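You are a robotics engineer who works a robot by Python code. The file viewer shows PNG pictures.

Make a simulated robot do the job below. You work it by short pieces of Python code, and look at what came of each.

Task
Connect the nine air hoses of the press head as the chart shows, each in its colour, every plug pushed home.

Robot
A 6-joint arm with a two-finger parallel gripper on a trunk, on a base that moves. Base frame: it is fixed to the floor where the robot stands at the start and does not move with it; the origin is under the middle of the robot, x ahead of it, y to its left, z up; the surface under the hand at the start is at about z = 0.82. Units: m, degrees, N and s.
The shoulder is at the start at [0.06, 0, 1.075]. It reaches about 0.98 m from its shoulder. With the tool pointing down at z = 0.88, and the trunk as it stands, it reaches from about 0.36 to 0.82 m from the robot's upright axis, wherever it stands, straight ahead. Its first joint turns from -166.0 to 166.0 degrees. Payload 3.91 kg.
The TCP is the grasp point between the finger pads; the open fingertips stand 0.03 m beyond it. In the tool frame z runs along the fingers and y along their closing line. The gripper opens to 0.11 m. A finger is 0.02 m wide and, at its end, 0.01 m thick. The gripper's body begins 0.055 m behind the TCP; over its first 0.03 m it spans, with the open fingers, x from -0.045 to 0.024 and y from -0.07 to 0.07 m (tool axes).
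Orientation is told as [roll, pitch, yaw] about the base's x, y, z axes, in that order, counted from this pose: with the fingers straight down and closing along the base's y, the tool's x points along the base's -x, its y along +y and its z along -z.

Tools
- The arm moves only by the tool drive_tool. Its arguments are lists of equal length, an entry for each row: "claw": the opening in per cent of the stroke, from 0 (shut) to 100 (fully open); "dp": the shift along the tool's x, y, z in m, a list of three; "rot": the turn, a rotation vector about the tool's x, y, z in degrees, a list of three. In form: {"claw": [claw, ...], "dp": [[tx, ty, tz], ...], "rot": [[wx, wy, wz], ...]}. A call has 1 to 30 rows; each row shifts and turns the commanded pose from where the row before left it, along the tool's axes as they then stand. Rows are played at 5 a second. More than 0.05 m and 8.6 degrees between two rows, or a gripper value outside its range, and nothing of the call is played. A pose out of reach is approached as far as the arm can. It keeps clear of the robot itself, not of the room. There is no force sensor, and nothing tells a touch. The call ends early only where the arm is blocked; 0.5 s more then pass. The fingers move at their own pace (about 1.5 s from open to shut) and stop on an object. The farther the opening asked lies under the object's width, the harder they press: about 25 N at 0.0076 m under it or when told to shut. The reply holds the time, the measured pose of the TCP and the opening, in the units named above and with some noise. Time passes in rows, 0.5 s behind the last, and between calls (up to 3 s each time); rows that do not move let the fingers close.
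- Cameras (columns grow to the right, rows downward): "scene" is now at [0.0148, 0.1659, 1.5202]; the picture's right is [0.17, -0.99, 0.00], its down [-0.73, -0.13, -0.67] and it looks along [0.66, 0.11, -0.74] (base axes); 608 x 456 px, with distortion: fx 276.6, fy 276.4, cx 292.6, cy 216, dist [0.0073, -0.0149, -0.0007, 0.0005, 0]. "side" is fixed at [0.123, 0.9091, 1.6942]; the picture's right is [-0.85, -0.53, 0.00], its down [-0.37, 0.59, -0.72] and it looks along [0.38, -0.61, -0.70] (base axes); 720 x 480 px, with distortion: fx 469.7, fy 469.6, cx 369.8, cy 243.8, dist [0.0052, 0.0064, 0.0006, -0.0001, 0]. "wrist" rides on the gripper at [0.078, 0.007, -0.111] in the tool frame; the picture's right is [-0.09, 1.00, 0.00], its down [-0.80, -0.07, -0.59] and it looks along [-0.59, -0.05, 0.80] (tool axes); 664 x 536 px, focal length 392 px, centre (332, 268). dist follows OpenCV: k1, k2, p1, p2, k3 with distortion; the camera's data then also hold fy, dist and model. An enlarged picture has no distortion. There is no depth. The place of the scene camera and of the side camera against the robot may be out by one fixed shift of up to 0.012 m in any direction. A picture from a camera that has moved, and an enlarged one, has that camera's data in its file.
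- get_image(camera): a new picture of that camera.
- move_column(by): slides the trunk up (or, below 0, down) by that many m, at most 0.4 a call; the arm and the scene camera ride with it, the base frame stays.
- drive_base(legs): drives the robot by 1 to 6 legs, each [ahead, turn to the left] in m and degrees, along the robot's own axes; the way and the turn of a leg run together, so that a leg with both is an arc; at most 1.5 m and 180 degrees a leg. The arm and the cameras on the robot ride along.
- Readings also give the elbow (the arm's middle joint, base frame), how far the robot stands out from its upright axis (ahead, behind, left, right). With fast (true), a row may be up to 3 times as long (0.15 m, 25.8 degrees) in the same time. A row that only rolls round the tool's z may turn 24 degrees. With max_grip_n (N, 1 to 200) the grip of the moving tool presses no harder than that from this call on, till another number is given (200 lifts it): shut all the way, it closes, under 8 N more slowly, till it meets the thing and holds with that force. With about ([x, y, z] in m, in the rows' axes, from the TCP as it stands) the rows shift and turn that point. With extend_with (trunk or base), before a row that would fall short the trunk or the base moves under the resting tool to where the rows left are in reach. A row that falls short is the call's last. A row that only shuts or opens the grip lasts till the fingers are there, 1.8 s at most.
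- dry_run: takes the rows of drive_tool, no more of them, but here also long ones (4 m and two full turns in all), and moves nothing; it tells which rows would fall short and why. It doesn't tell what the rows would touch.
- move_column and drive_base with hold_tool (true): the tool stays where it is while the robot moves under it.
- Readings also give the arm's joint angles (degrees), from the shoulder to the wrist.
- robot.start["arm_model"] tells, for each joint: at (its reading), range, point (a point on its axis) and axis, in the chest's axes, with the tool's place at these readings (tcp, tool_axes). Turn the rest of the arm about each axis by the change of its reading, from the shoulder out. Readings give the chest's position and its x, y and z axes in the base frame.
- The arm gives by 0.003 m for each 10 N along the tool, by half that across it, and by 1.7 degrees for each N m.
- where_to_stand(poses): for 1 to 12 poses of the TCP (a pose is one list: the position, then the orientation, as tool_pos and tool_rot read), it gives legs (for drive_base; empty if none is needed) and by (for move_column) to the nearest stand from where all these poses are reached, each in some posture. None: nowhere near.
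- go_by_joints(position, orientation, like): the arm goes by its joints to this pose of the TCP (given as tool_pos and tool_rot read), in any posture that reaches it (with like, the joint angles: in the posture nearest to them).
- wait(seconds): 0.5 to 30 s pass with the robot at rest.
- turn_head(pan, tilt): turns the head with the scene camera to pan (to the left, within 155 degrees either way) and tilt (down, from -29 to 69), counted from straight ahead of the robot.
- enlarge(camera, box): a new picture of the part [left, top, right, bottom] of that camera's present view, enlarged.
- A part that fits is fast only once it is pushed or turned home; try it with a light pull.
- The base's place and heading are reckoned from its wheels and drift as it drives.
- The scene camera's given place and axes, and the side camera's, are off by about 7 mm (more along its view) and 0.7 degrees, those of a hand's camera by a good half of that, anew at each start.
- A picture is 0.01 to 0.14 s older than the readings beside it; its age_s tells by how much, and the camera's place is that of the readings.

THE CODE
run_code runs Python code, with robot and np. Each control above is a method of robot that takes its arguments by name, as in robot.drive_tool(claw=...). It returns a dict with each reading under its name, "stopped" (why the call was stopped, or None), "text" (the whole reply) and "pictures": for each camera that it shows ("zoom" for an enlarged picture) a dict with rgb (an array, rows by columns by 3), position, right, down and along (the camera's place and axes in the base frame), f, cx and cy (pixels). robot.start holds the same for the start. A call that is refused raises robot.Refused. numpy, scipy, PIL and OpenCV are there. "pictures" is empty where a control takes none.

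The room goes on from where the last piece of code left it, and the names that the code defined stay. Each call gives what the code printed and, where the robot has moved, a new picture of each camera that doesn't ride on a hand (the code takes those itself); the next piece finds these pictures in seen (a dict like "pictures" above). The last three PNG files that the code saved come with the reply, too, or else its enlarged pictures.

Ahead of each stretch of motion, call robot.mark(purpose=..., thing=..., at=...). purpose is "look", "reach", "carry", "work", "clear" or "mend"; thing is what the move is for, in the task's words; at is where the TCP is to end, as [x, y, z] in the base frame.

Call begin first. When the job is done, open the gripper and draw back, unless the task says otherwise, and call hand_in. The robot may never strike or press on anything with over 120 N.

Request:
begin()

```text
The code runs in /workdir/runs/start0.
time_s: 0.0
tool_pos: [0.3477, 0.2501, 1.192]
tool_rot: [0.1, 0.0, -0.1]
grip_width: 0.1101
joint angles: [-40.9, -2.7, 0.0, 110.9, 0.0, 71.8, 40.9]
elbow: [0.0783, 0.0104, 1.478]
trunk travel left (down, up): [-0.5, 0.11]
robot x, y, heading: [0.0006, 0.0014, 0.1]
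stands out: [0.404, 0.26, 0.32, 0.263]
chest position: [0.0003, -0.0006, 1.0746]
chest axes: [[1.0, 0.0, 0.0], [0.0, 1.0, 0.0], [0.0, 0.0, 1.0]]
head pan, tilt: [9.8, 47.7]
at 0 s; pictures: scene, side
```

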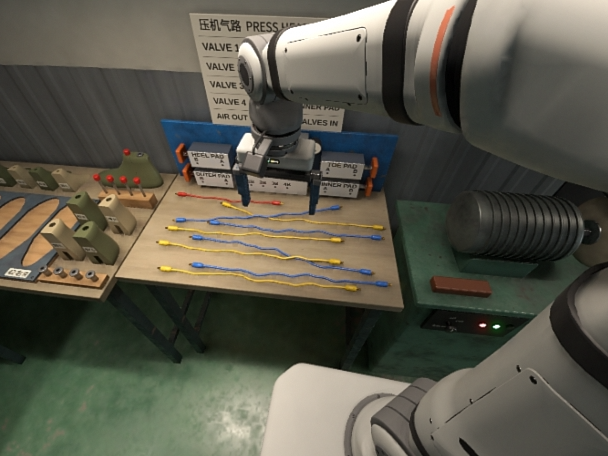

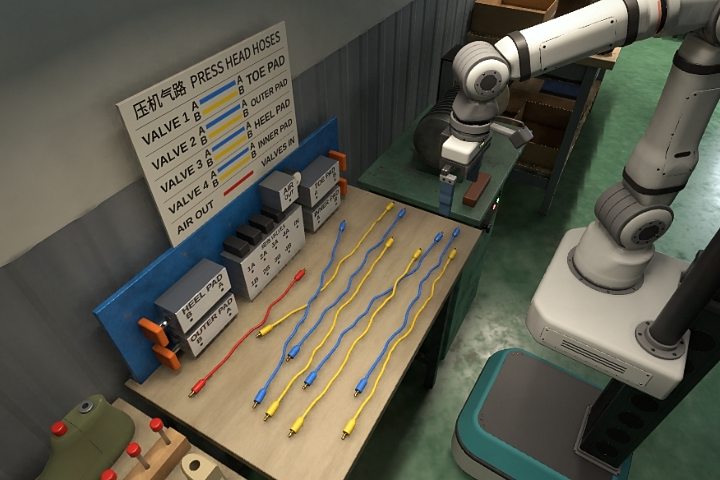

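```python
import json
print({k:v for k,v in robot.start.items() if k not in ('pictures',)})
for c,p in robot.start['pictures'].items():
    print(c,{k:v for k,v in p.items() if k!='rgb'})
r=robot.enlarge(camera='side',box=[110,10,330,250])
r=robot.enlarge(camera='side',box=[200,140,360,310])
r=robot.enlarge(camera='side',box=[120,240,260,380])
```

```text
{'stopped': None, 'text': 'time_s: 0.0\ntool_pos: [0.3477, 0.2501, 1.192]\ntool_rot: [0.1, 0.0, -0.1]\ngrip_width: 0.1101\njoint angles: [-40.9, -2.7, 0.0, 110.9, 0.0, 71.8, 40.9]\nelbow: [0.0783, 0.0104, 1.478]\ntrunk travel left (down, up): [-0.5, 0.11]\nrobot x, y, heading: [0.0006, 0.0014, 0.1]\nstands out: [0.404, 0.26, 0.32, 0.263]\nchest position: [0.0003, -0.0006, 1.0746]\nchest axes: [[1.0, 0.0, 0.0], [0.0, 1.0, 0.0], [0.0, 0.0, 1.0]]\nhead pan, tilt: [9.8, 47.7]', 'time_s': 0.0, 'tool_pos': [0.3477, 0.2501, 1.192], 'tool_rot': [0.1, 0.0, -0.1], 'grip_width': 0.1101, 'joint angles': [-40.9, -2.7, 0.0, 110.9, 0.0, 71.8, 40.9], 'elbow': [0.0783, 0.0104, 1.478], 'trunk travel left (down, up)': [-0.5, 0.11], 'robot x, y, heading': [0.0006, 0.0014, 0.1], 'stands out': [0.404, 0.26, 0.32, 0.263], 'chest position': [0.0003, -0.0006, 1.0746], 'chest axes': [[1.0, 0.0, 0.0], [0.0, 1.0, 0.0], [0.0, 0.0, 1.0]], 'head pan, tilt': [9.8, 47.7], 'arm_model': {'at': [-40.88, -2.71, 0.0, 110.87, 0.0, 71.84, 40.87], 'range': [[-164.0, 164.0], [-84.0, 118.0], [0.0, 0.0], [2.0, 147.0], [-164.0, 164.0], [-115.0, 115.0], [-172.0, 172.0]], 'point': [[0.06, 0.0, -0.1598], [0.06, 0.0, 0.0002], [0.0557, -0.0038, 0.12], [0.0742, 0.0123, 0.4015], [0.1682, 0.0936, 0.4005], [0.3489, 0.25, 0.3221], [0.3489, 0.2501, 0.2521]], 'axis': [[0.0, 0.0, -1.0], [-0.6544, 0.7561, 0.0], [0.0, 0.0, 0.0], [-0.6544, 0.7561, 0.0], [0.7185, 0.6219, -0.3116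], [-0.6544, 0.7561, 0.0], [0.0001, 0.0, -1.0]], 'slides': [False, False, False, False, False, False, False], 'tcp': [0.3489, 0.2501, 0.1171], 'tool_axes': [[-1.0, -0.0001, -0.0001], [-0.0001, 1.0, 0.0], [0.0001, 0.0, -1.0]]}}
scene {'position': array([0.0148, 0.1659, 1.5202]), 'right': array([ 0.1707, -0.9853,  0.    ]), 'down': array([-0.7287, -0.1263, -0.6731]), 'along': array([ 0.6632,  0.1149, -0.7396]), 'f': 276.6, 'cx': 292.6, 'cy': 216.0, 'fy': 276.4, 'dist': array([ 0.0073, -0.0149, -0.0007,  0.0005,  0.    ]), 'model': 'radial', 'age_s': 0.023}
wrist {'position': array([0.2716, 0.258 , 1.3023]), 'right': array([ 8.660e-02,  9.962e-01, -1.000e-04]), 'down': array([ 0.8013, -0.0696,  0.5943]), 'along': array([ 0.592 , -0.0516, -0.8043]), 'f': 391.9, 'cx': 332.0, 'cy': 268.0, 'age_s': 0.047}
side {'position': array([0.123 , 0.9091, 1.6942]), 'right': array([-0.8458, -0.5336,  0.    ]), 'down': array([-0.3725,  0.5905, -0.716 ]), 'along': array([ 0.382 , -0.6055, -0.6981]), 'f': 469.7, 'cx': 369.8, 'cy': 243.8, 'fy': 469.6, 'dist': array([ 0.0052,  0.0064,  0.0006, -0.0001,  0.    ]), 'model': 'radial', 'age_s': 0.113}
at 0 s; pictures: 002_zoom.png, 003_zoom.png, 004_zoom.png
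```

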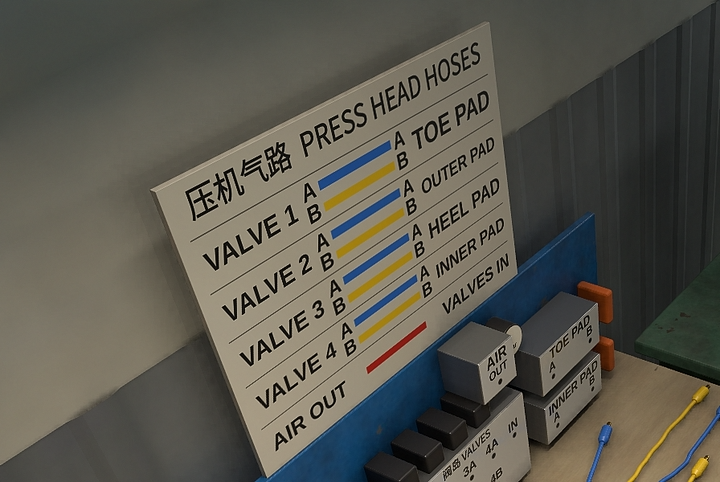

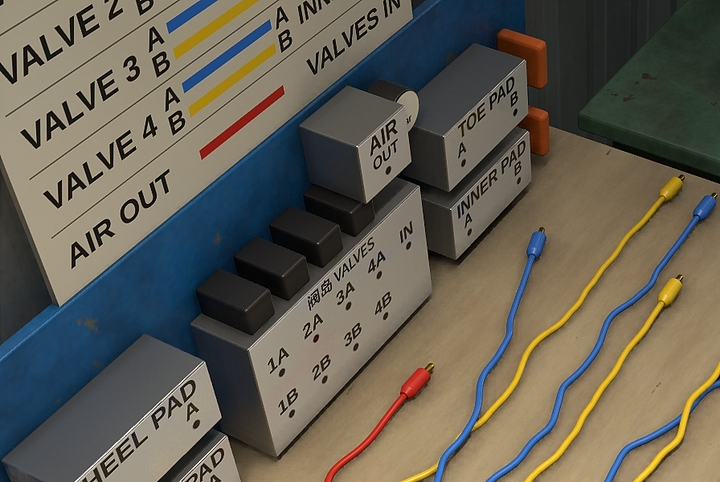

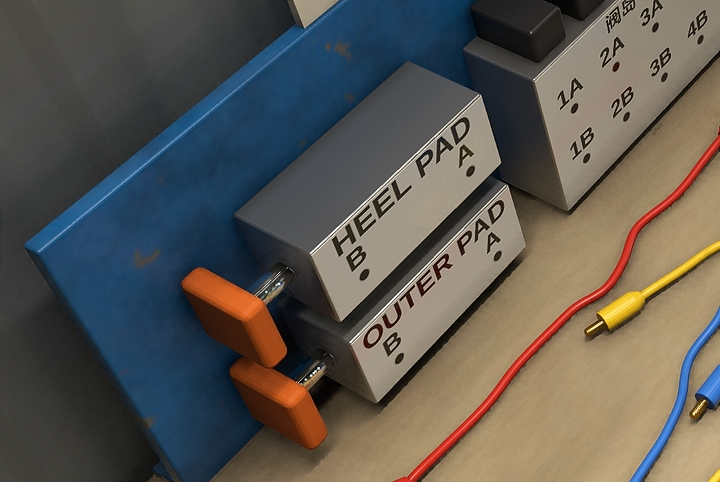

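```python
from PIL import Image
import cv2
def save(p,name,scale=1):
    im=Image.fromarray(p['rgb'] if isinstance(p,dict) else p)
    if scale!=1: im=im.resize((int(im.width*scale),int(im.height*scale)),Image.LANCZOS)
    im.save(name)
w=robot.get_image(camera='wrist')['pictures']['wrist']
save(w,'w.png',1.5)
a=robot.enlarge(camera='scene',box=[140,120,400,315])['pictures']['zoom']
save(a,'a.png',1.5)
b=robot.enlarge(camera='side',box=[170,190,480,450])['pictures']['zoom']
save(b,'b.png',1.5)
print(a['rgb'].shape,b['rgb'].shape,{k:v for k,v in a.items() if k!='rgb'},{k:v for k,v in w.items() if k!='rgb'})
```

```text
(454, 608, 3) (482, 720, 3) {'position': array([0.0148, 0.1659, 1.5202]), 'right': array([ 0.1707, -0.9853,  0.    ]), 'down': array([-0.7287, -0.1263, -0.6731]), 'along': array([ 0.6632,  0.1149, -0.7396]), 'f': 643.9, 'cx': 356.9, 'cy': 223.3, 'age_s': 0.023} {'position': array([0.2716, 0.258 , 1.3023]), 'right': array([ 8.660e-02,  9.962e-01, -1.000e-04]), 'down': array([ 0.8013, -0.0696,  0.5943]), 'along': array([ 0.592 , -0.0516, -0.8043]), 'f': 391.9, 'cx': 332.0, 'cy': 268.0, 'age_s': 0.047}
at 0 s; pictures: w.png, a.png, b.png
```

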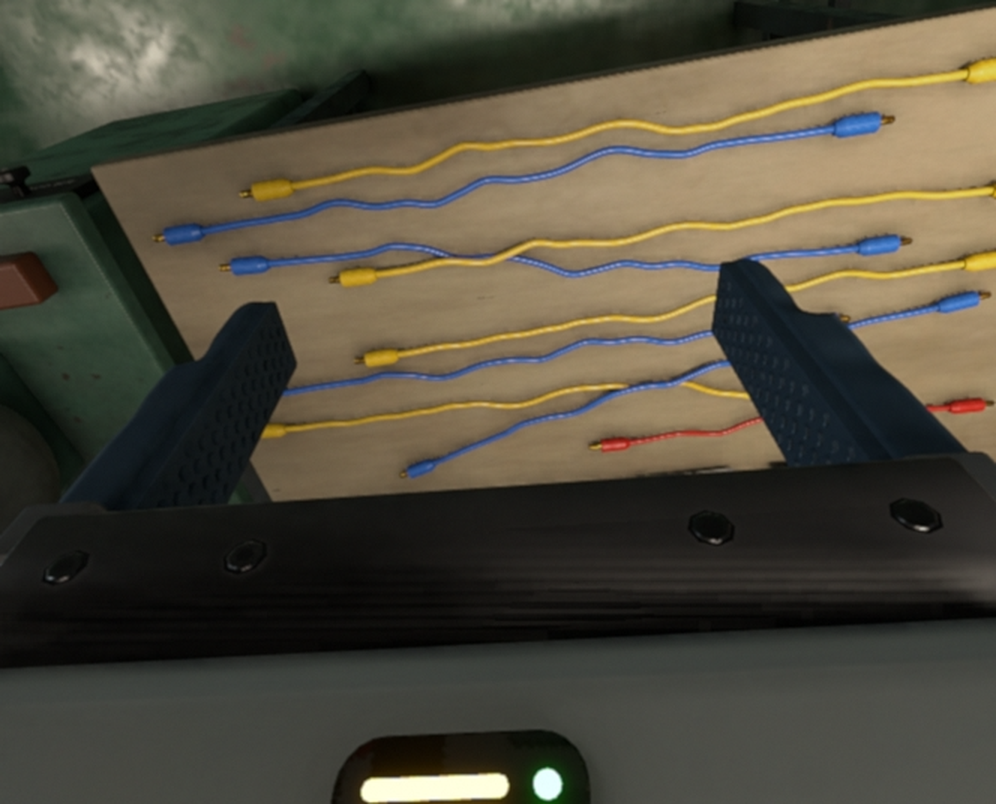

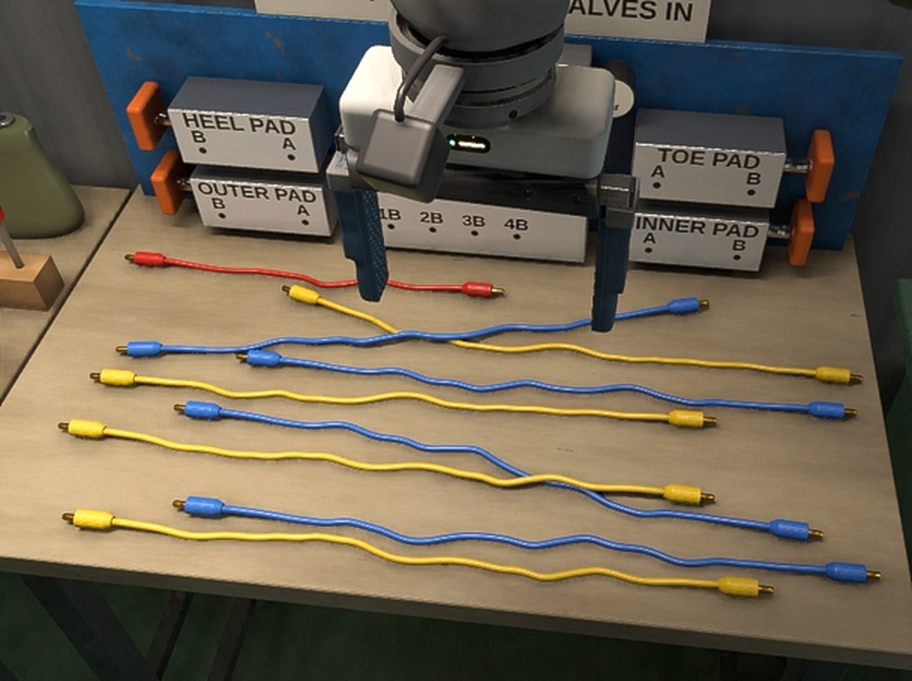

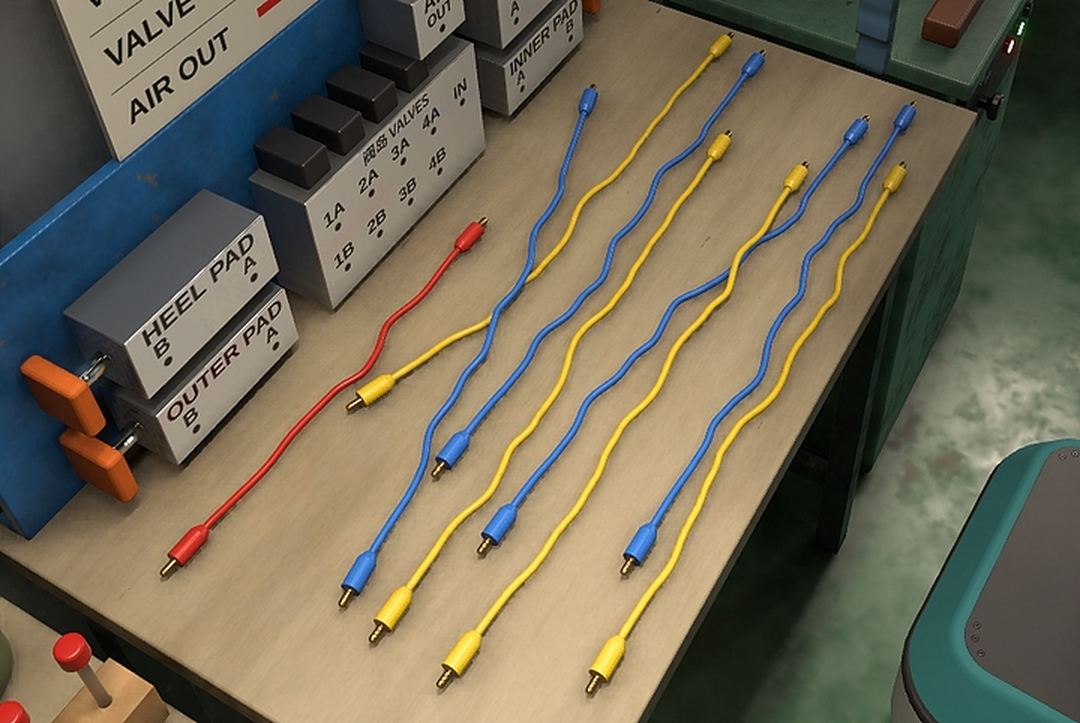

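```python
def Z(cam,box):
    return robot.enlarge(camera=cam,box=list(box))['pictures']['zoom']
def ray(p,u,v):
    x=(u-p['cx'])/p['f']; y=(v-p['cy'])/p.get('fy',p['f'])
    if 'dist' in p and p['dist'] is not None:
        K=np.array([[p['f'],0,p['cx']],[0,p.get('fy',p['f']),p['cy']],[0,0,1.]])
        x,y=cv2.undistortPoints(np.array([[[u,v]]],float),K,np.array(p['dist']))[0,0]
    d=np.array(p['along'])+x*np.array(p['right'])+y*np.array(p['down'])
    return np.array(p['position'],float),d/np.linalg.norm(d)
def onz(p,u,v,z):
    o,d=ray(p,u,v); return o+d*(z-o[2])/d[2]
def tri(rays):
    A=np.zeros((3,3));b=np.zeros(3)
    for o,d in rays:
        M=np.eye(3)-np.outer(d,d);A+=M;b+=M@o
    X=np.linalg.solve(A,b)
    return X,[np.linalg.norm(np.cross(X-o,d)) for o,d in rays]
def proj(p,X):
    X=np.atleast_2d(X)-p['position']
    x=X@p['right']/(X@p['along']);y=X@p['down']/(X@p['along'])
    if 'dist' in p:
        k1,k2,p1,p2,k3=p['dist'];r2=x*x+y*y;c=1+k1*r2+k2*r2**2+k3*r2**3
        x,y=x*c+2*p1*x*y+p2*(r2+2*x*x),y*c+p1*(r2+2*y*y)+2*p2*x*y
    return np.squeeze(np.stack([p['f']*x+p['cx'],p.get('fy',p['f'])*y+p['cy']],-1))
z1=Z('side',[240,370,360,450]);save(z1,'z1.png',1.5)
z2=Z('wrist',[520,30,630,120]);save(z2,'z2.png',1.5)
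z3=Z('side',[220,210,340,290]);save(z3,'z3.png',1.5)
print(z2['f'],z2['rgb'].shape)
```

```text
2333.8 (536, 664, 3)
at 0 s; pictures: z1.png, z2.png, z3.png
```

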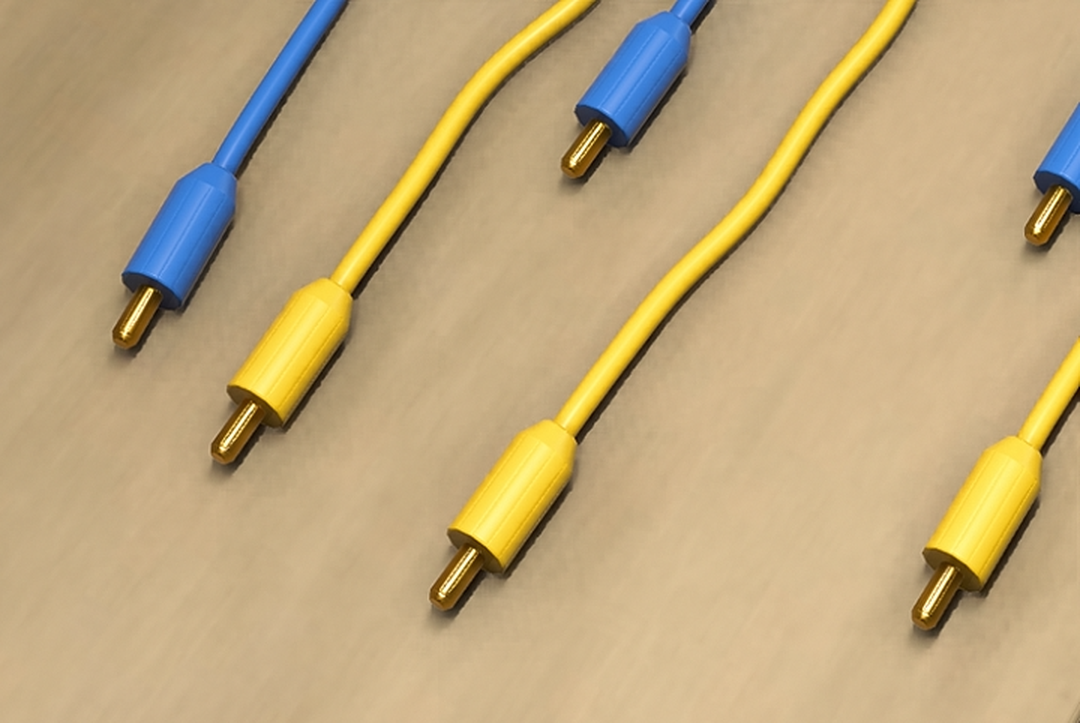

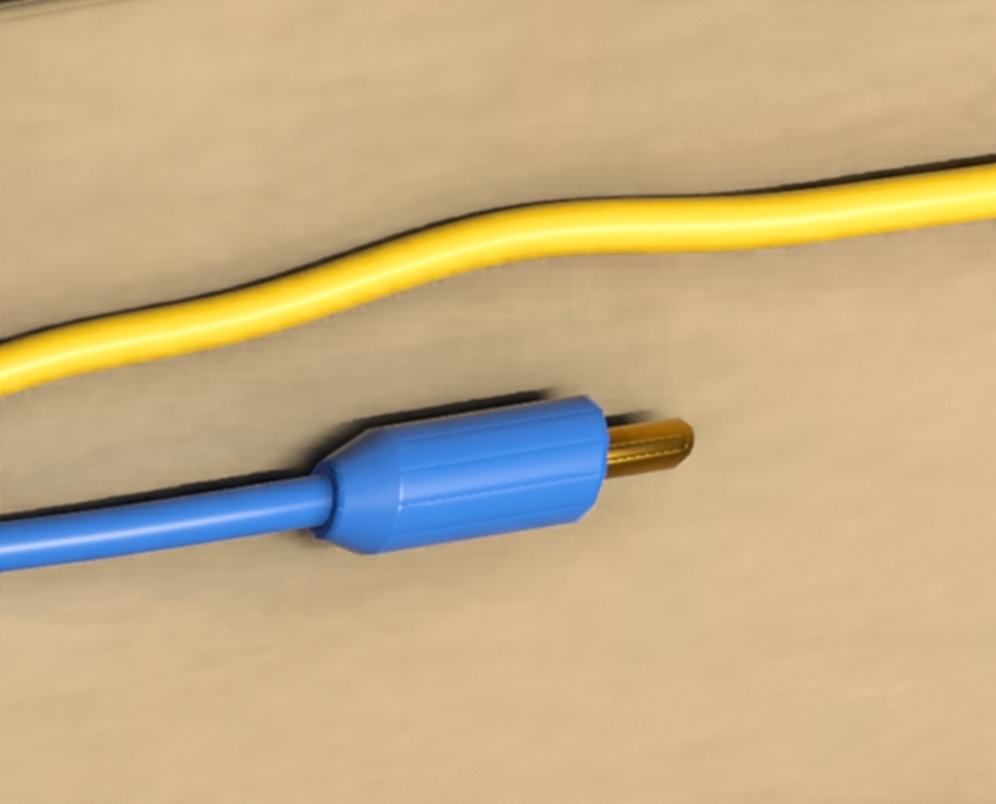

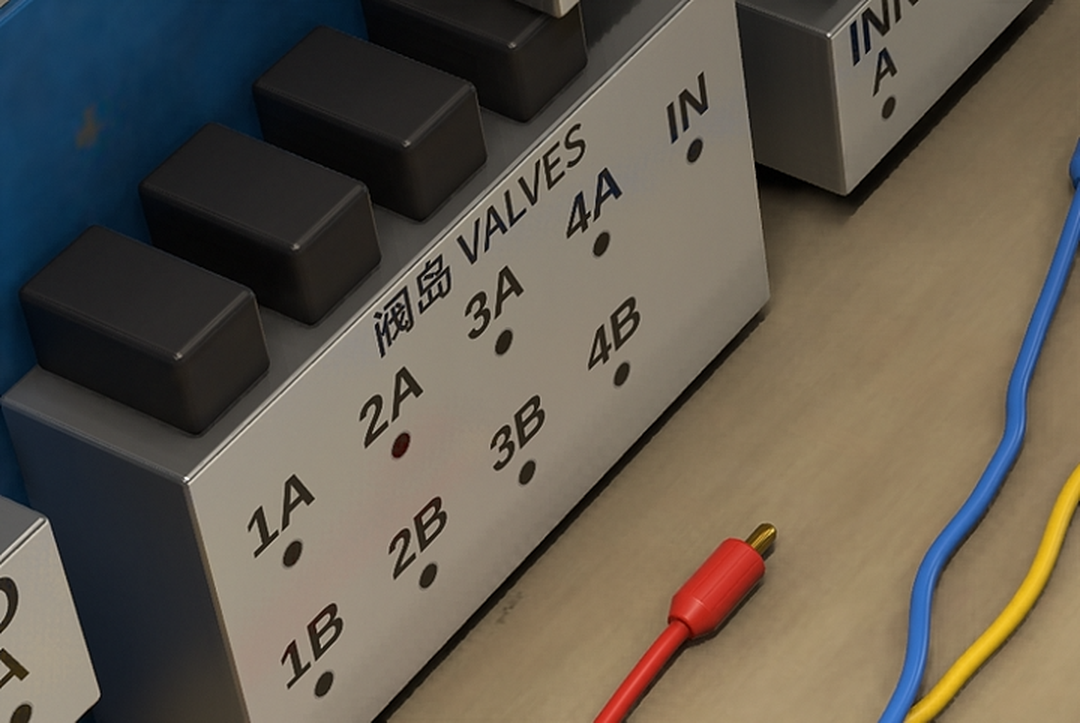

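```python
base={'scene':robot.start['pictures']['scene'],'side':robot.start['pictures']['side']}
def conv(pfrom,uv,pto):
    o,d=ray(pfrom,*uv); return proj(pto,o+d)
def zoom_at(cam,pb,uv,half=(55,40)):
    H,W=pb['rgb'].shape[:2]
    l=int(np.clip(uv[0]-half[0],0,W-2*half[0]));t=int(np.clip(uv[1]-half[1],0,H-2*half[1]))
    return Z(cam,[l,t,l+2*half[0],t+2*half[1]])
def darkblob(p,uv,R=18):
    g=p['rgb'].astype(float).mean(2)
    u,v=int(round(uv[0])),int(round(uv[1]))
    sub=g[max(v-R,0):v+R+1,max(u-R,0):u+R+1];u0,v0=max(u-R,0),max(v-R,0)
    th=(np.percentile(sub,75)+sub.min())/2
    n,lab,st,c=cv2.connectedComponentsWithStats((sub<th).astype(np.uint8))
    best=None
    for i in range(1,n):
        if st[i,4]<8: continue
        d=np.hypot(c[i,0]+u0-uv[0],c[i,1]+v0-uv[1])
        if best is None or d<best[0]: best=(d,c[i]+[u0,v0],st[i])
    return best
A={'HB':(202,150),'HA':(291,157),'OB':(221,216),'OA':(303,223),'1B':(390,227),'2B':(432,230),'3B':(474,233),'4B':(517,237),'TA':(657,185),'TB':(751,193),'IA':(648,250),'IB':(738,257)}
B={'HB':(169,361),'HA':(254,277),'OB':(197,429),'OA':(276,347),'1A':(338,227),'1B':(347,267),'2A':(372,193),'2B':(380,234),'3A':(404,161),'3B':(411,202),'4A':(434,131),'4B':(440,172),'IN':(463,102),'IA':(522,87),'IB':(571,38),'TA':(516,21),'AO':(444,28)}
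obs={}
for cam,D,pz in (('scene',A,a),('side',B,b)):
    for k,uv in D.items():
        uv=np.array(uv)/1.5
        zz=zoom_at(cam,base[cam],conv(pz,uv,base[cam]))
        g=conv(pz,uv,zz); bb=darkblob(zz,g)
        obs.setdefault(k,{})[cam]=ray(zz,*bb[1])
        print(cam,k,np.round(bb[0],1),bb[2][2:],end=' | ')
print()
for k,o in obs.items():
    if len(o)==2:
        X,e=tri(list(o.values()));print(k,np.round(X,4),np.round(e,4))
save(a,'a.png')
```

```text
scene HB 0.6 [11  9 74] | scene HA 0.4 [11  9 81] | scene OB 1.4 [11  8 65] | scene OA 3.1 [11  8 63] | scene 1B 1.5 [11  8 64] | scene 2B 0.9 [11  8 68] | scene 3B 0.4 [11  8 67] | scene 4B 1.4 [11  9 69] | scene TA 0.9 [12 10 88] | scene TB 1.3 [12  9 90] | scene IA 0.2 [11  8 72] | scene IB 2.2 [12  8 73] | side HB 2.1 [ 17  21 234] | side HA 1.0 [ 15  19 193] | side OB 1.8 [ 15  19 189] | side OA 2.4 [ 13  18 157] | side 1A 1.2 [ 13  17 152] | side 1B 1.2 [ 12  17 137] | side 2A 1.8 [ 12  17 145] | side 2B 1.6 [ 12  16 127] | side 3A 1.9 [ 12  17 133] | side 3B 2.0 [ 11  16 119] | side 4A 1.7 [ 11  16 119] | side 4B 2.4 [ 11  16 113] | side IN 2.0 [ 10  16 114] | side IA 3.1 [ 9 14 85] | side IB 1.2 [ 8 14 76] | side TA 0.8 [ 9 16 99] | side AO 3.8 [ 11  17 137] | 
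HB [0.7224 0.6223 0.9375] [0.0013 0.0013]
HA [0.7276 0.5331 0.9368] [0.0014 0.0014]
OB [0.7224 0.6234 0.8534] [0.0011 0.0011]
OA [0.7276 0.5342 0.8529] [0.0011 0.0011]
1B [0.7331 0.4427 0.856 ] [0.0011 0.0011]
2B [0.7357 0.3991 0.8557] [0.0012 0.0012]
3B [0.7384 0.3555 0.8554] [0.0012 0.0012]
4B [0.741  0.3119 0.855 ] [0.0013 0.0013]
TA [0.7487 0.1764 0.9339] [0.0015 0.0015]
IA [0.7492 0.1771 0.8498] [0.0013 0.0013]
IB [0.7546 0.0877 0.8488] [0.0013 0.0013]
at 0 s; pictures: a.png
```

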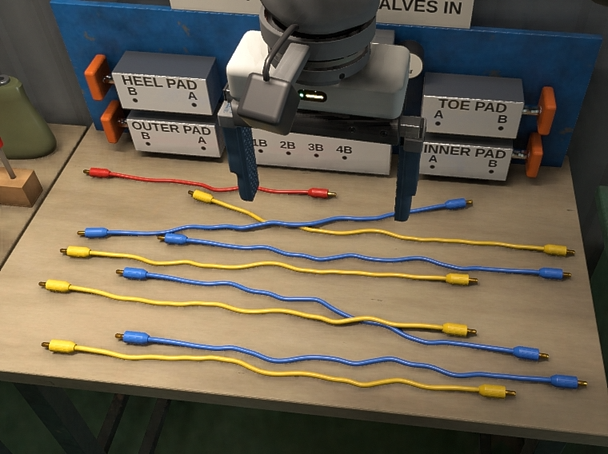

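```python
z1=Z('side',[130,45,305,225]);save(z1,'z1.png',1.8)
z2=Z('side',[400,90,560,225]);save(z2,'z2.png',1.8)
z3=Z('scene',[215,120,345,225]);save(z3,'z3.png',1.8)
```

```text
at 0 s; pictures: z1.png, z2.png, z3.png
```

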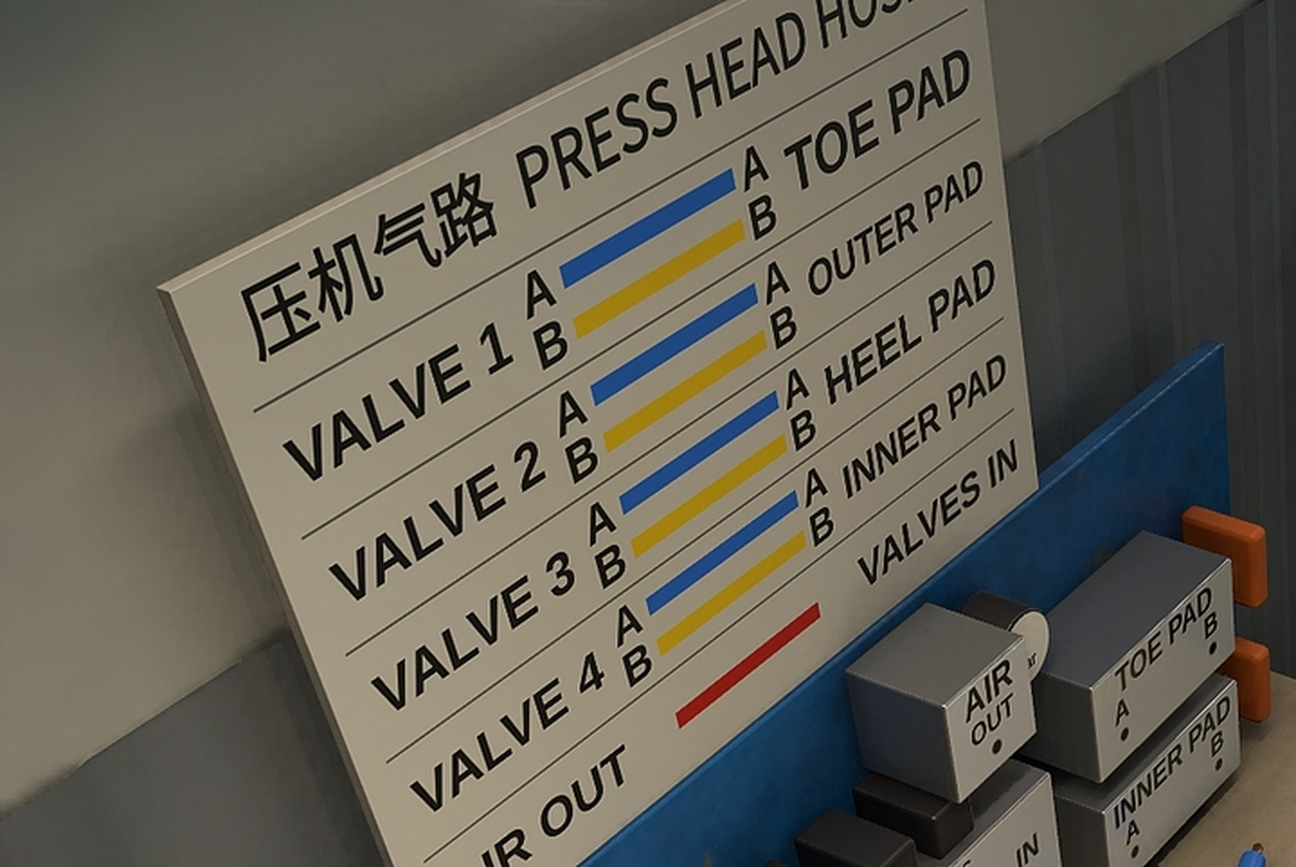

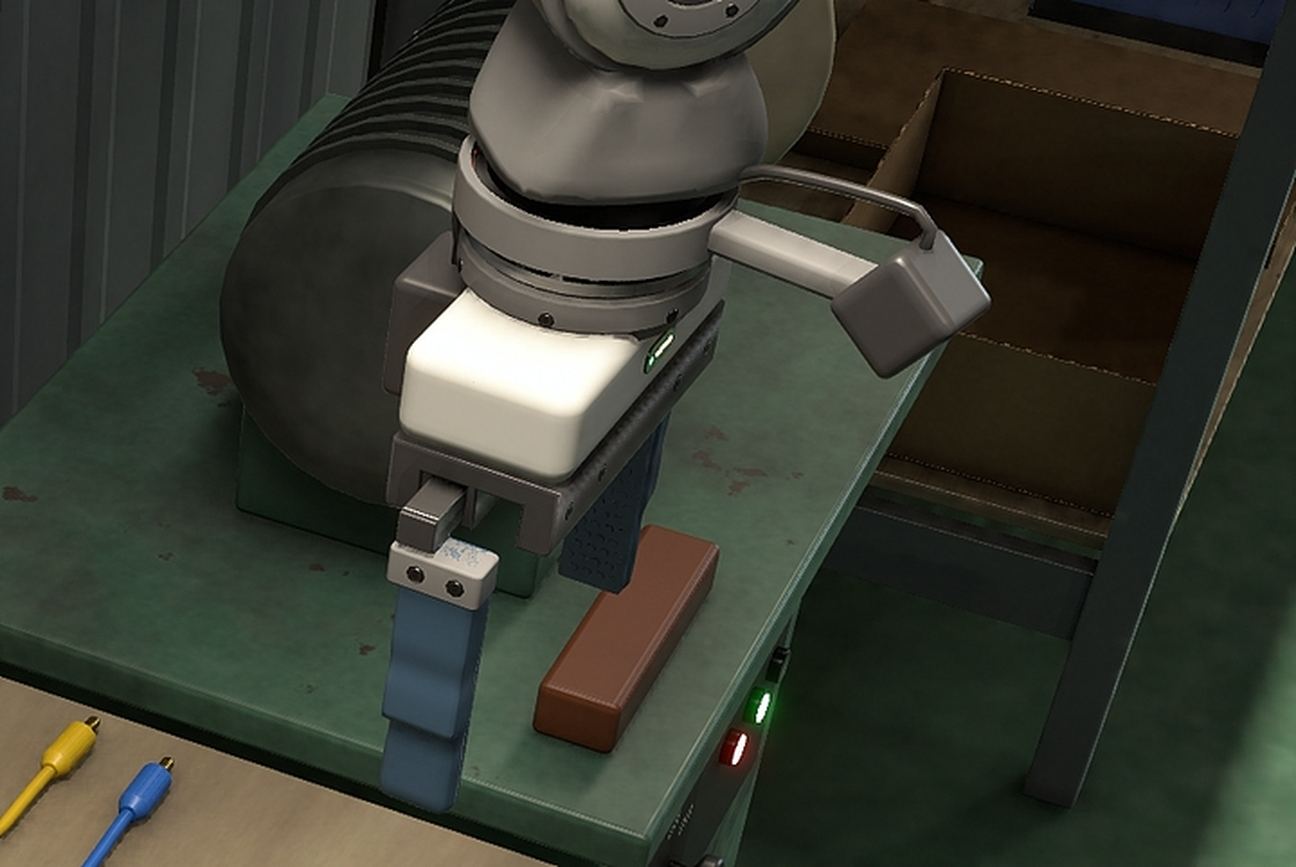

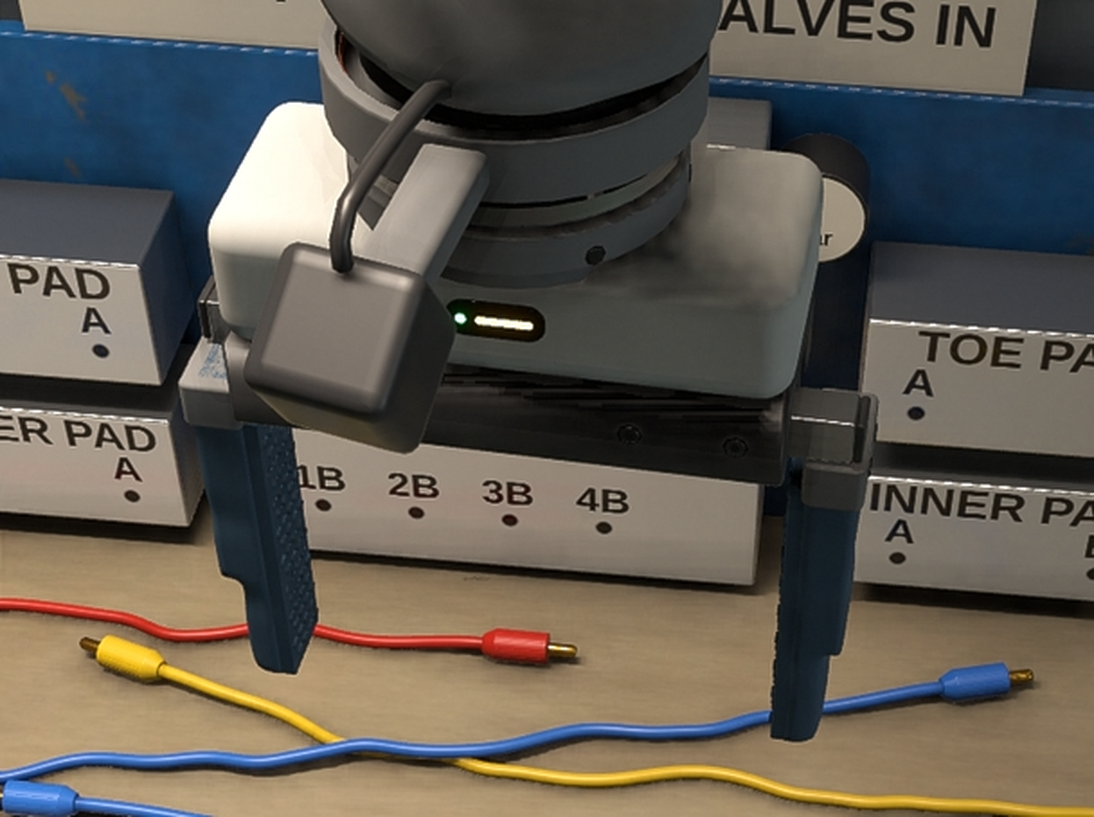

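```python
from scipy.spatial.transform import Rotation as Rot
from scipy.optimize import least_squares
from scipy.ndimage import map_coordinates, gaussian_filter
from scipy.spatial import ConvexHull
PL={'RL':((126,257),(165,262)),'RR':((505,292),(463,289)),'Y1L':((282,288),(320,299)),'Y1R':((862,378),(815,374)),
'B1L':((116,349),(162,350)),'B1R':((709,303),(668,307)),'B2L':((238,356),(281,360)),'B2R':((857,414),(810,409)),
'Y2L':((90,376),(137,379)),'Y2R':((717,422),(669,417)),'B3L':((174,408),(222,412)),'B3R':((823,535),(771,527)),
'Y3L':((58,426),(106,432)),'Y3R':((715,498),(664,492)),'B4L':((173,505),(224,509)),'B4R':((881,576),(827,570)),'Y4L':((63,517),(114,522)),'Y4R':((774,591),(719,584))}
unit=lambda v: np.array(v,float)/np.linalg.norm(v)
P0={}
for k,(t,e) in PL.items():
    T=onz(a,t[0]/1.5,t[1]/1.5,0.82);E=onz(a,e[0]/1.5,e[1]/1.5,0.82)
    d=unit(T-E);P0[k]=(T-0.012*d,d)
    print(k,np.round(T,3),round(np.linalg.norm(T-E),4),round(np.degrees(np.arctan2(d[1],d[0])),1))
base['wrist']=w
ZP={}
for k,(S,d) in P0.items():
    for cam in ('side','scene','wrist'):
        uv=proj(base[cam],S-0.012*d)
        H,W=base[cam]['rgb'].shape[:2]
        if 20<uv[0]<W-20 and 15<uv[1]<H-15:
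            ZP[k,cam]=zoom_at(cam,base[cam],uv,half=(W//12,H//12))
def crop(p,uv,hw,hh):
    im=Image.fromarray(p['rgb']);return im.crop((int(uv[0]-hw),int(uv[1]-hh),int(uv[0]+hw),int(uv[1]+hh)))
M=Image.new('RGB',(6*260,9*170))
for i,k in enumerate(P0):
    for j,cam in enumerate(('side','scene','wrist')):
        if (k,cam) in ZP:
            p=ZP[k,cam];M.paste(crop(p,proj(p,P0[k][0]-0.012*P0[k][1]),130,85),(((i%2)*3+j)*260,(i//2)*170))
M.save('m.png')
```

```text
RL [0.679 0.72  0.82 ] 0.0439 89.8
RR [0.696 0.315 0.82 ] 0.0433 -85.9
Y1L [0.662 0.542 0.82 ] 0.0443 78.9
Y1R [ 0.641 -0.038  0.82 ] 0.0436 -86.6
B1L [0.555 0.671 0.82 ] 0.0449 98.2
B1R [0.716 0.109 0.82 ] 0.0423 -72.5
B2L [0.567 0.552 0.82 ] 0.0425 93.0
B2R [ 0.597 -0.031  0.82 ] 0.0422 -88.0
Y2L [0.519 0.68  0.82 ] 0.0455 95.2
Y2R [0.566 0.094 0.82 ] 0.0433 -87.7
B3L [0.497 0.586 0.82 ] 0.0453 94.0
B3R [0.463 0.003 0.82 ] 0.0423 -90.5
Y3L [0.46 0.68 0.82] 0.0458 91.4
Y3R [0.484 0.092 0.82 ] 0.0432 -88.2
B4L [0.399 0.543 0.82 ] 0.0441 94.7
B4R [ 0.433 -0.042  0.82 ] 0.0424 -87.4
Y4L [0.372 0.629 0.82 ] 0.0443 93.6
Y4R [0.405 0.042 0.82 ] 0.0431 -88.2
at 0 s; pictures: m.png
```

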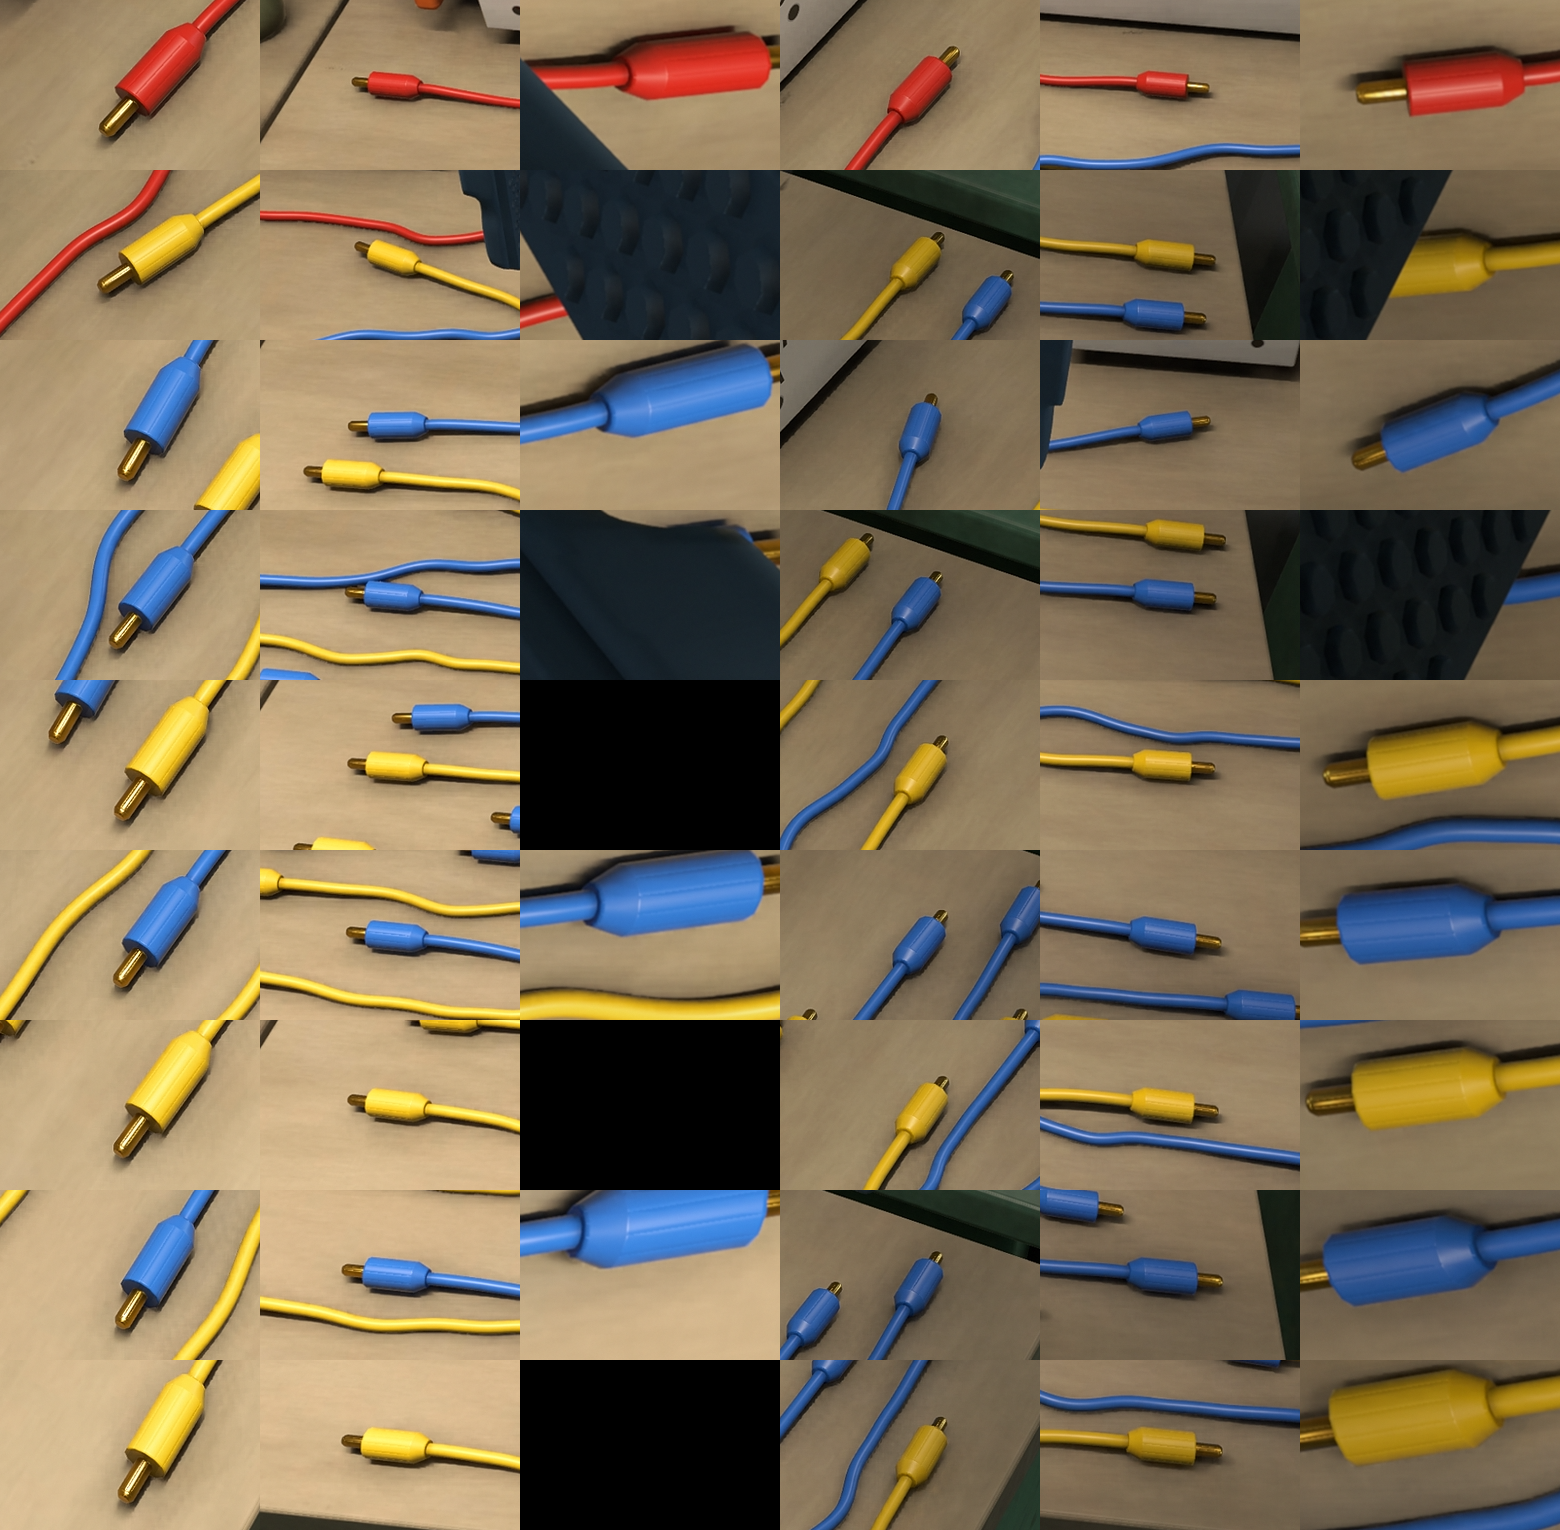

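```python
DIM=dict(R=0.0075,L1=0.024,L2=0.007,r2=0.0045,Lp=0.013)
def score(p,col):
    key='sc'+col
    if key not in p:
        im=p['rgb'].astype(float);r,g,b_=im[...,0],im[...,1],im[...,2];s=r+g+b_+60
        if col=='B': v=(b_-r)/s; v=(v+0.10)/0.40
        elif col=='R': v=(r-g)/s; v=(v-0.06)/0.40
        else: v=(g-b_)/s; v=(v-0.08)/0.20
        p[key]=gaussian_filter(v,0.7)
    return p[key]
def frame_d(d):
    u=np.cross(d,[0,0,1.]);
    if np.linalg.norm(u)<0.1: u=np.cross(d,[1.,0,0])
    u=unit(u);return u,np.cross(u,d)
TH=np.linspace(0,2*np.pi,48,endpoint=False)
def plugpts(S,d,D=None):
    D=D or DIM;u,v=frame_d(d);c=np.outer(np.cos(TH),u)+np.outer(np.sin(TH),v)
    return np.vstack([S+D['R']*c,S-D['L1']*d+D['R']*c,S-(D['L1']+D['L2'])*d+D['r2']*c])
def hull2(p,S,d,D=None):
    q=proj(p,plugpts(S,d,D));h=ConvexHull(q);return q,h
def sdist(p,S,d,pts,D=None):
    q,h=hull2(p,S,d,D);return (pts@h.equations[:,:2].T+h.equations[:,2]).max(1)
def edgepts(p,S,d,col,rng,step=3.):
    q,h=hull2(p,S,d);V=q[h.vertices];V=np.vstack([V,V[:1]]);L=np.r_[0,np.cumsum(np.linalg.norm(np.diff(V,axis=0),axis=1))]
    t=np.arange(0,L[-1],step);X=np.c_[np.interp(t,L,V[:,0]),np.interp(t,L,V[:,1])]
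    N=h.equations[(X@h.equations[:,:2].T+h.equations[:,2]).argmax(1),:2]
    sc=score(p,col);s=np.arange(-rng,rng+.1,0.5);out=[]
    ppm=p['f']/((S-p['position'])@p['along'])
    ax=proj(p,np.array([S+DIM['Lp']*d,S,S-0.028*d,S-0.045*d]))
    def segd(x,a_,b_):
        tt=np.clip((x-a_)@(b_-a_)/((b_-a_)@(b_-a_)+1e-9),0,1);return np.linalg.norm(x-a_-tt*(b_-a_))
    H,W=sc.shape
    for x,n in zip(X,N):
        if not(3<x[0]<W-4 and 3<x[1]<H-4): continue
        if min(segd(x,ax[0],ax[1]),segd(x,ax[2],ax[3]))<0.0042*ppm: continue
        pr=map_coordinates(sc,[x[1]+s*n[1],x[0]+s*n[0]],order=1,mode='nearest')
        g=-(pr[4:]-pr[:-4]);ss=s[2:-2]
        i=np.argmax(g*np.exp(-0.5*(ss/rng)**2))
        if g[i]<0.18 or i in(0,len(g)-1): continue
        if pr[max(i-4,0)]<0.5: continue
        den=g[i-1]-2*g[i]+g[i+1];off=0.5*(g[i-1]-g[i+1])/den if den<0 else 0
        out.append(x+(ss[i]+0.5*np.clip(off,-1,1))*n)
    return np.array(out).reshape(-1,2)
def dvec(yaw,pit=0): return np.array([np.cos(yaw)*np.cos(pit),np.sin(yaw)*np.cos(pit),np.sin(pit)])
def blobinit(p,S,d,col,z):
    sc=score(p,col);ppm=p['f']/((S-p['position'])@p['along'])
    dt=cv2.distanceTransform((sc>0.55).astype(np.uint8),cv2.DIST_L2,5)
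    n,lab,st,c=cv2.connectedComponentsWithStats((dt>0.0050*ppm).astype(np.uint8))
    if n<2: return None
    g=proj(p,S-0.013*d);i=1+np.argmin(np.linalg.norm(c[1:]-g,axis=1))
    if np.linalg.norm(c[i]-g)>0.02*ppm: return None
    return onz(p,*c[i],z)+0.0135*d
def fitflat(p,S,d,col,z):
    S1=blobinit(p,S,d,col,z)
    if S1 is None: return None
    x=np.array([S1[0],S1[1],np.arctan2(d[1],d[0])]);ppm=p['f']/((S-p['position'])@p['along'])
    for rg in (0.003,0.002,0.0015):
        E=edgepts(p,np.r_[x[:2],z],dvec(x[2]),col,max(rg*ppm,4))
        if len(E)<12: return None
        r=least_squares(lambda x:sdist(p,np.r_[x[:2],z],dvec(x[2]),E),x,loss='cauchy',f_scale=0.0004*ppm,x_scale=[1e-3,1e-3,.05]);x=r.x
    return np.r_[x[:2],z],dvec(x[2]),E,np.median(abs(r.fun))/ppm
def overlay(p,S,d,E=None,hw=130,hh=85):
    im=p['rgb'].copy();q,h=hull2(p,S,d)
    cv2.polylines(im,[np.round(q[h.vertices]*16).astype(np.int32)],True,(255,255,255),1,cv2.LINE_AA,4)
    t=proj(p,S+DIM['Lp']*d);cv2.circle(im,tuple(int(v) for v in np.round(t)),2,(0,255,0),-1)
    if E is not None:
        for e in E: cv2.circle(im,tuple(int(v) for v in np.round(e)),1,(255,0,255),-1)
    return crop({'rgb':im},proj(p,S-0.01*d),hw,hh)
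bad={('Y1L','wrist'),('Y1R','wrist'),('B2L','wrist'),('B2R','wrist')}
F={}
M=Image.new('RGB',(6*260,9*170))
for i,k in enumerate(P0):
    for j,cam in enumerate(('side','scene','wrist')):
        if (k,cam) in ZP and (k,cam) not in bad:
            p=ZP[k,cam];f=fitflat(p,*P0[k],k[0],0.82)
            if f is None: print('fail',k,cam);continue
            F[k,cam]=f;M.paste(overlay(p,*f[:3]),(((i%2)*3+j)*260,(i//2)*170))
    print(k,[(np.round(F[k,c][0][:2],4).tolist(),round(np.degrees(np.arctan2(F[k,c][1][1],F[k,c][1][0])),1)) for c in ('side','scene','wrist') if (k,c) in F])
M.save('m.png')
```

```text
fail RL side
RL [([0.6802, 0.7095], np.float64(90.4)), ([0.6722, 0.7177], np.float64(92.4))]
fail RR scene
fail RR wrist
RR [([0.6912, 0.3244], np.float64(-86.2))]
fail Y1L side
Y1L [([0.6601, 0.5301], np.float64(75.9))]
Y1R [([0.6356, -0.0241], np.float64(-88.1)), ([0.6409, -0.0253], np.float64(-87.5))]
B1L [([0.5511, 0.6509], np.float64(101.6)), ([0.5587, 0.6591], np.float64(98.4)), ([0.5478, 0.6648], np.float64(101.8))]
B1R [([0.708, 0.1202], np.float64(-68.4)), ([0.7137, 0.1212], np.float64(-66.9)), ([0.7153, 0.1209], np.float64(-68.5))]
B2L [([0.5614, 0.5347], np.float64(93.0)), ([0.5688, 0.5416], np.float64(90.0))]
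B2R [([0.5924, -0.0173], np.float64(-85.9)), ([0.5986, -0.0181], np.float64(-84.4))]
fail Y2L side
Y2L [([0.5211, 0.6678], np.float64(94.7))]
Y2R [([0.5604, 0.108], np.float64(-83.7)), ([0.5662, 0.1074], np.float64(-83.9)), ([0.5647, 0.1054], np.float64(-84.2))]
B3L [([0.4918, 0.5667], np.float64(93.2)), ([0.499, 0.5728], np.float64(90.2)), ([0.4887, 0.5778], np.float64(92.9))]
B3R [([0.4582, 0.0163], np.float64(-89.4)), ([0.4638, 0.0155], np.float64(-90.3)), ([0.4605, 0.0108], np.float64(-89.8))]
fail Y3L side
Y3L [([0.4609, 0.6674], np.float64(91.8))]
Y3R [([0.4791, 0.1032], np.float64(-85.3)), ([0.4842, 0.1052], np.float64(-87.0)), ([0.4802, 0.1021], np.float64(-86.8))]
B4L [([0.3953, 0.5246], np.float64(92.4)), ([0.4008, 0.5324], np.float64(94.8)), ([0.3898, 0.5335], np.float64(93.5))]
B4R [([0.4276, -0.0275], np.float64(-85.2)), ([0.4327, -0.0288], np.float64(-86.4)), ([0.4293, -0.0349], np.float64(-86.0))]
fail Y4L side
Y4L [([0.3743, 0.607], np.float64(96.9))]
Y4R [([0.3989, 0.0555], np.float64(-87.7)), ([0.4049, 0.0556], np.float64(-86.8)), ([0.4, 0.0509], np.float64(-85.8))]
at 0 s; pictures: m.png
```

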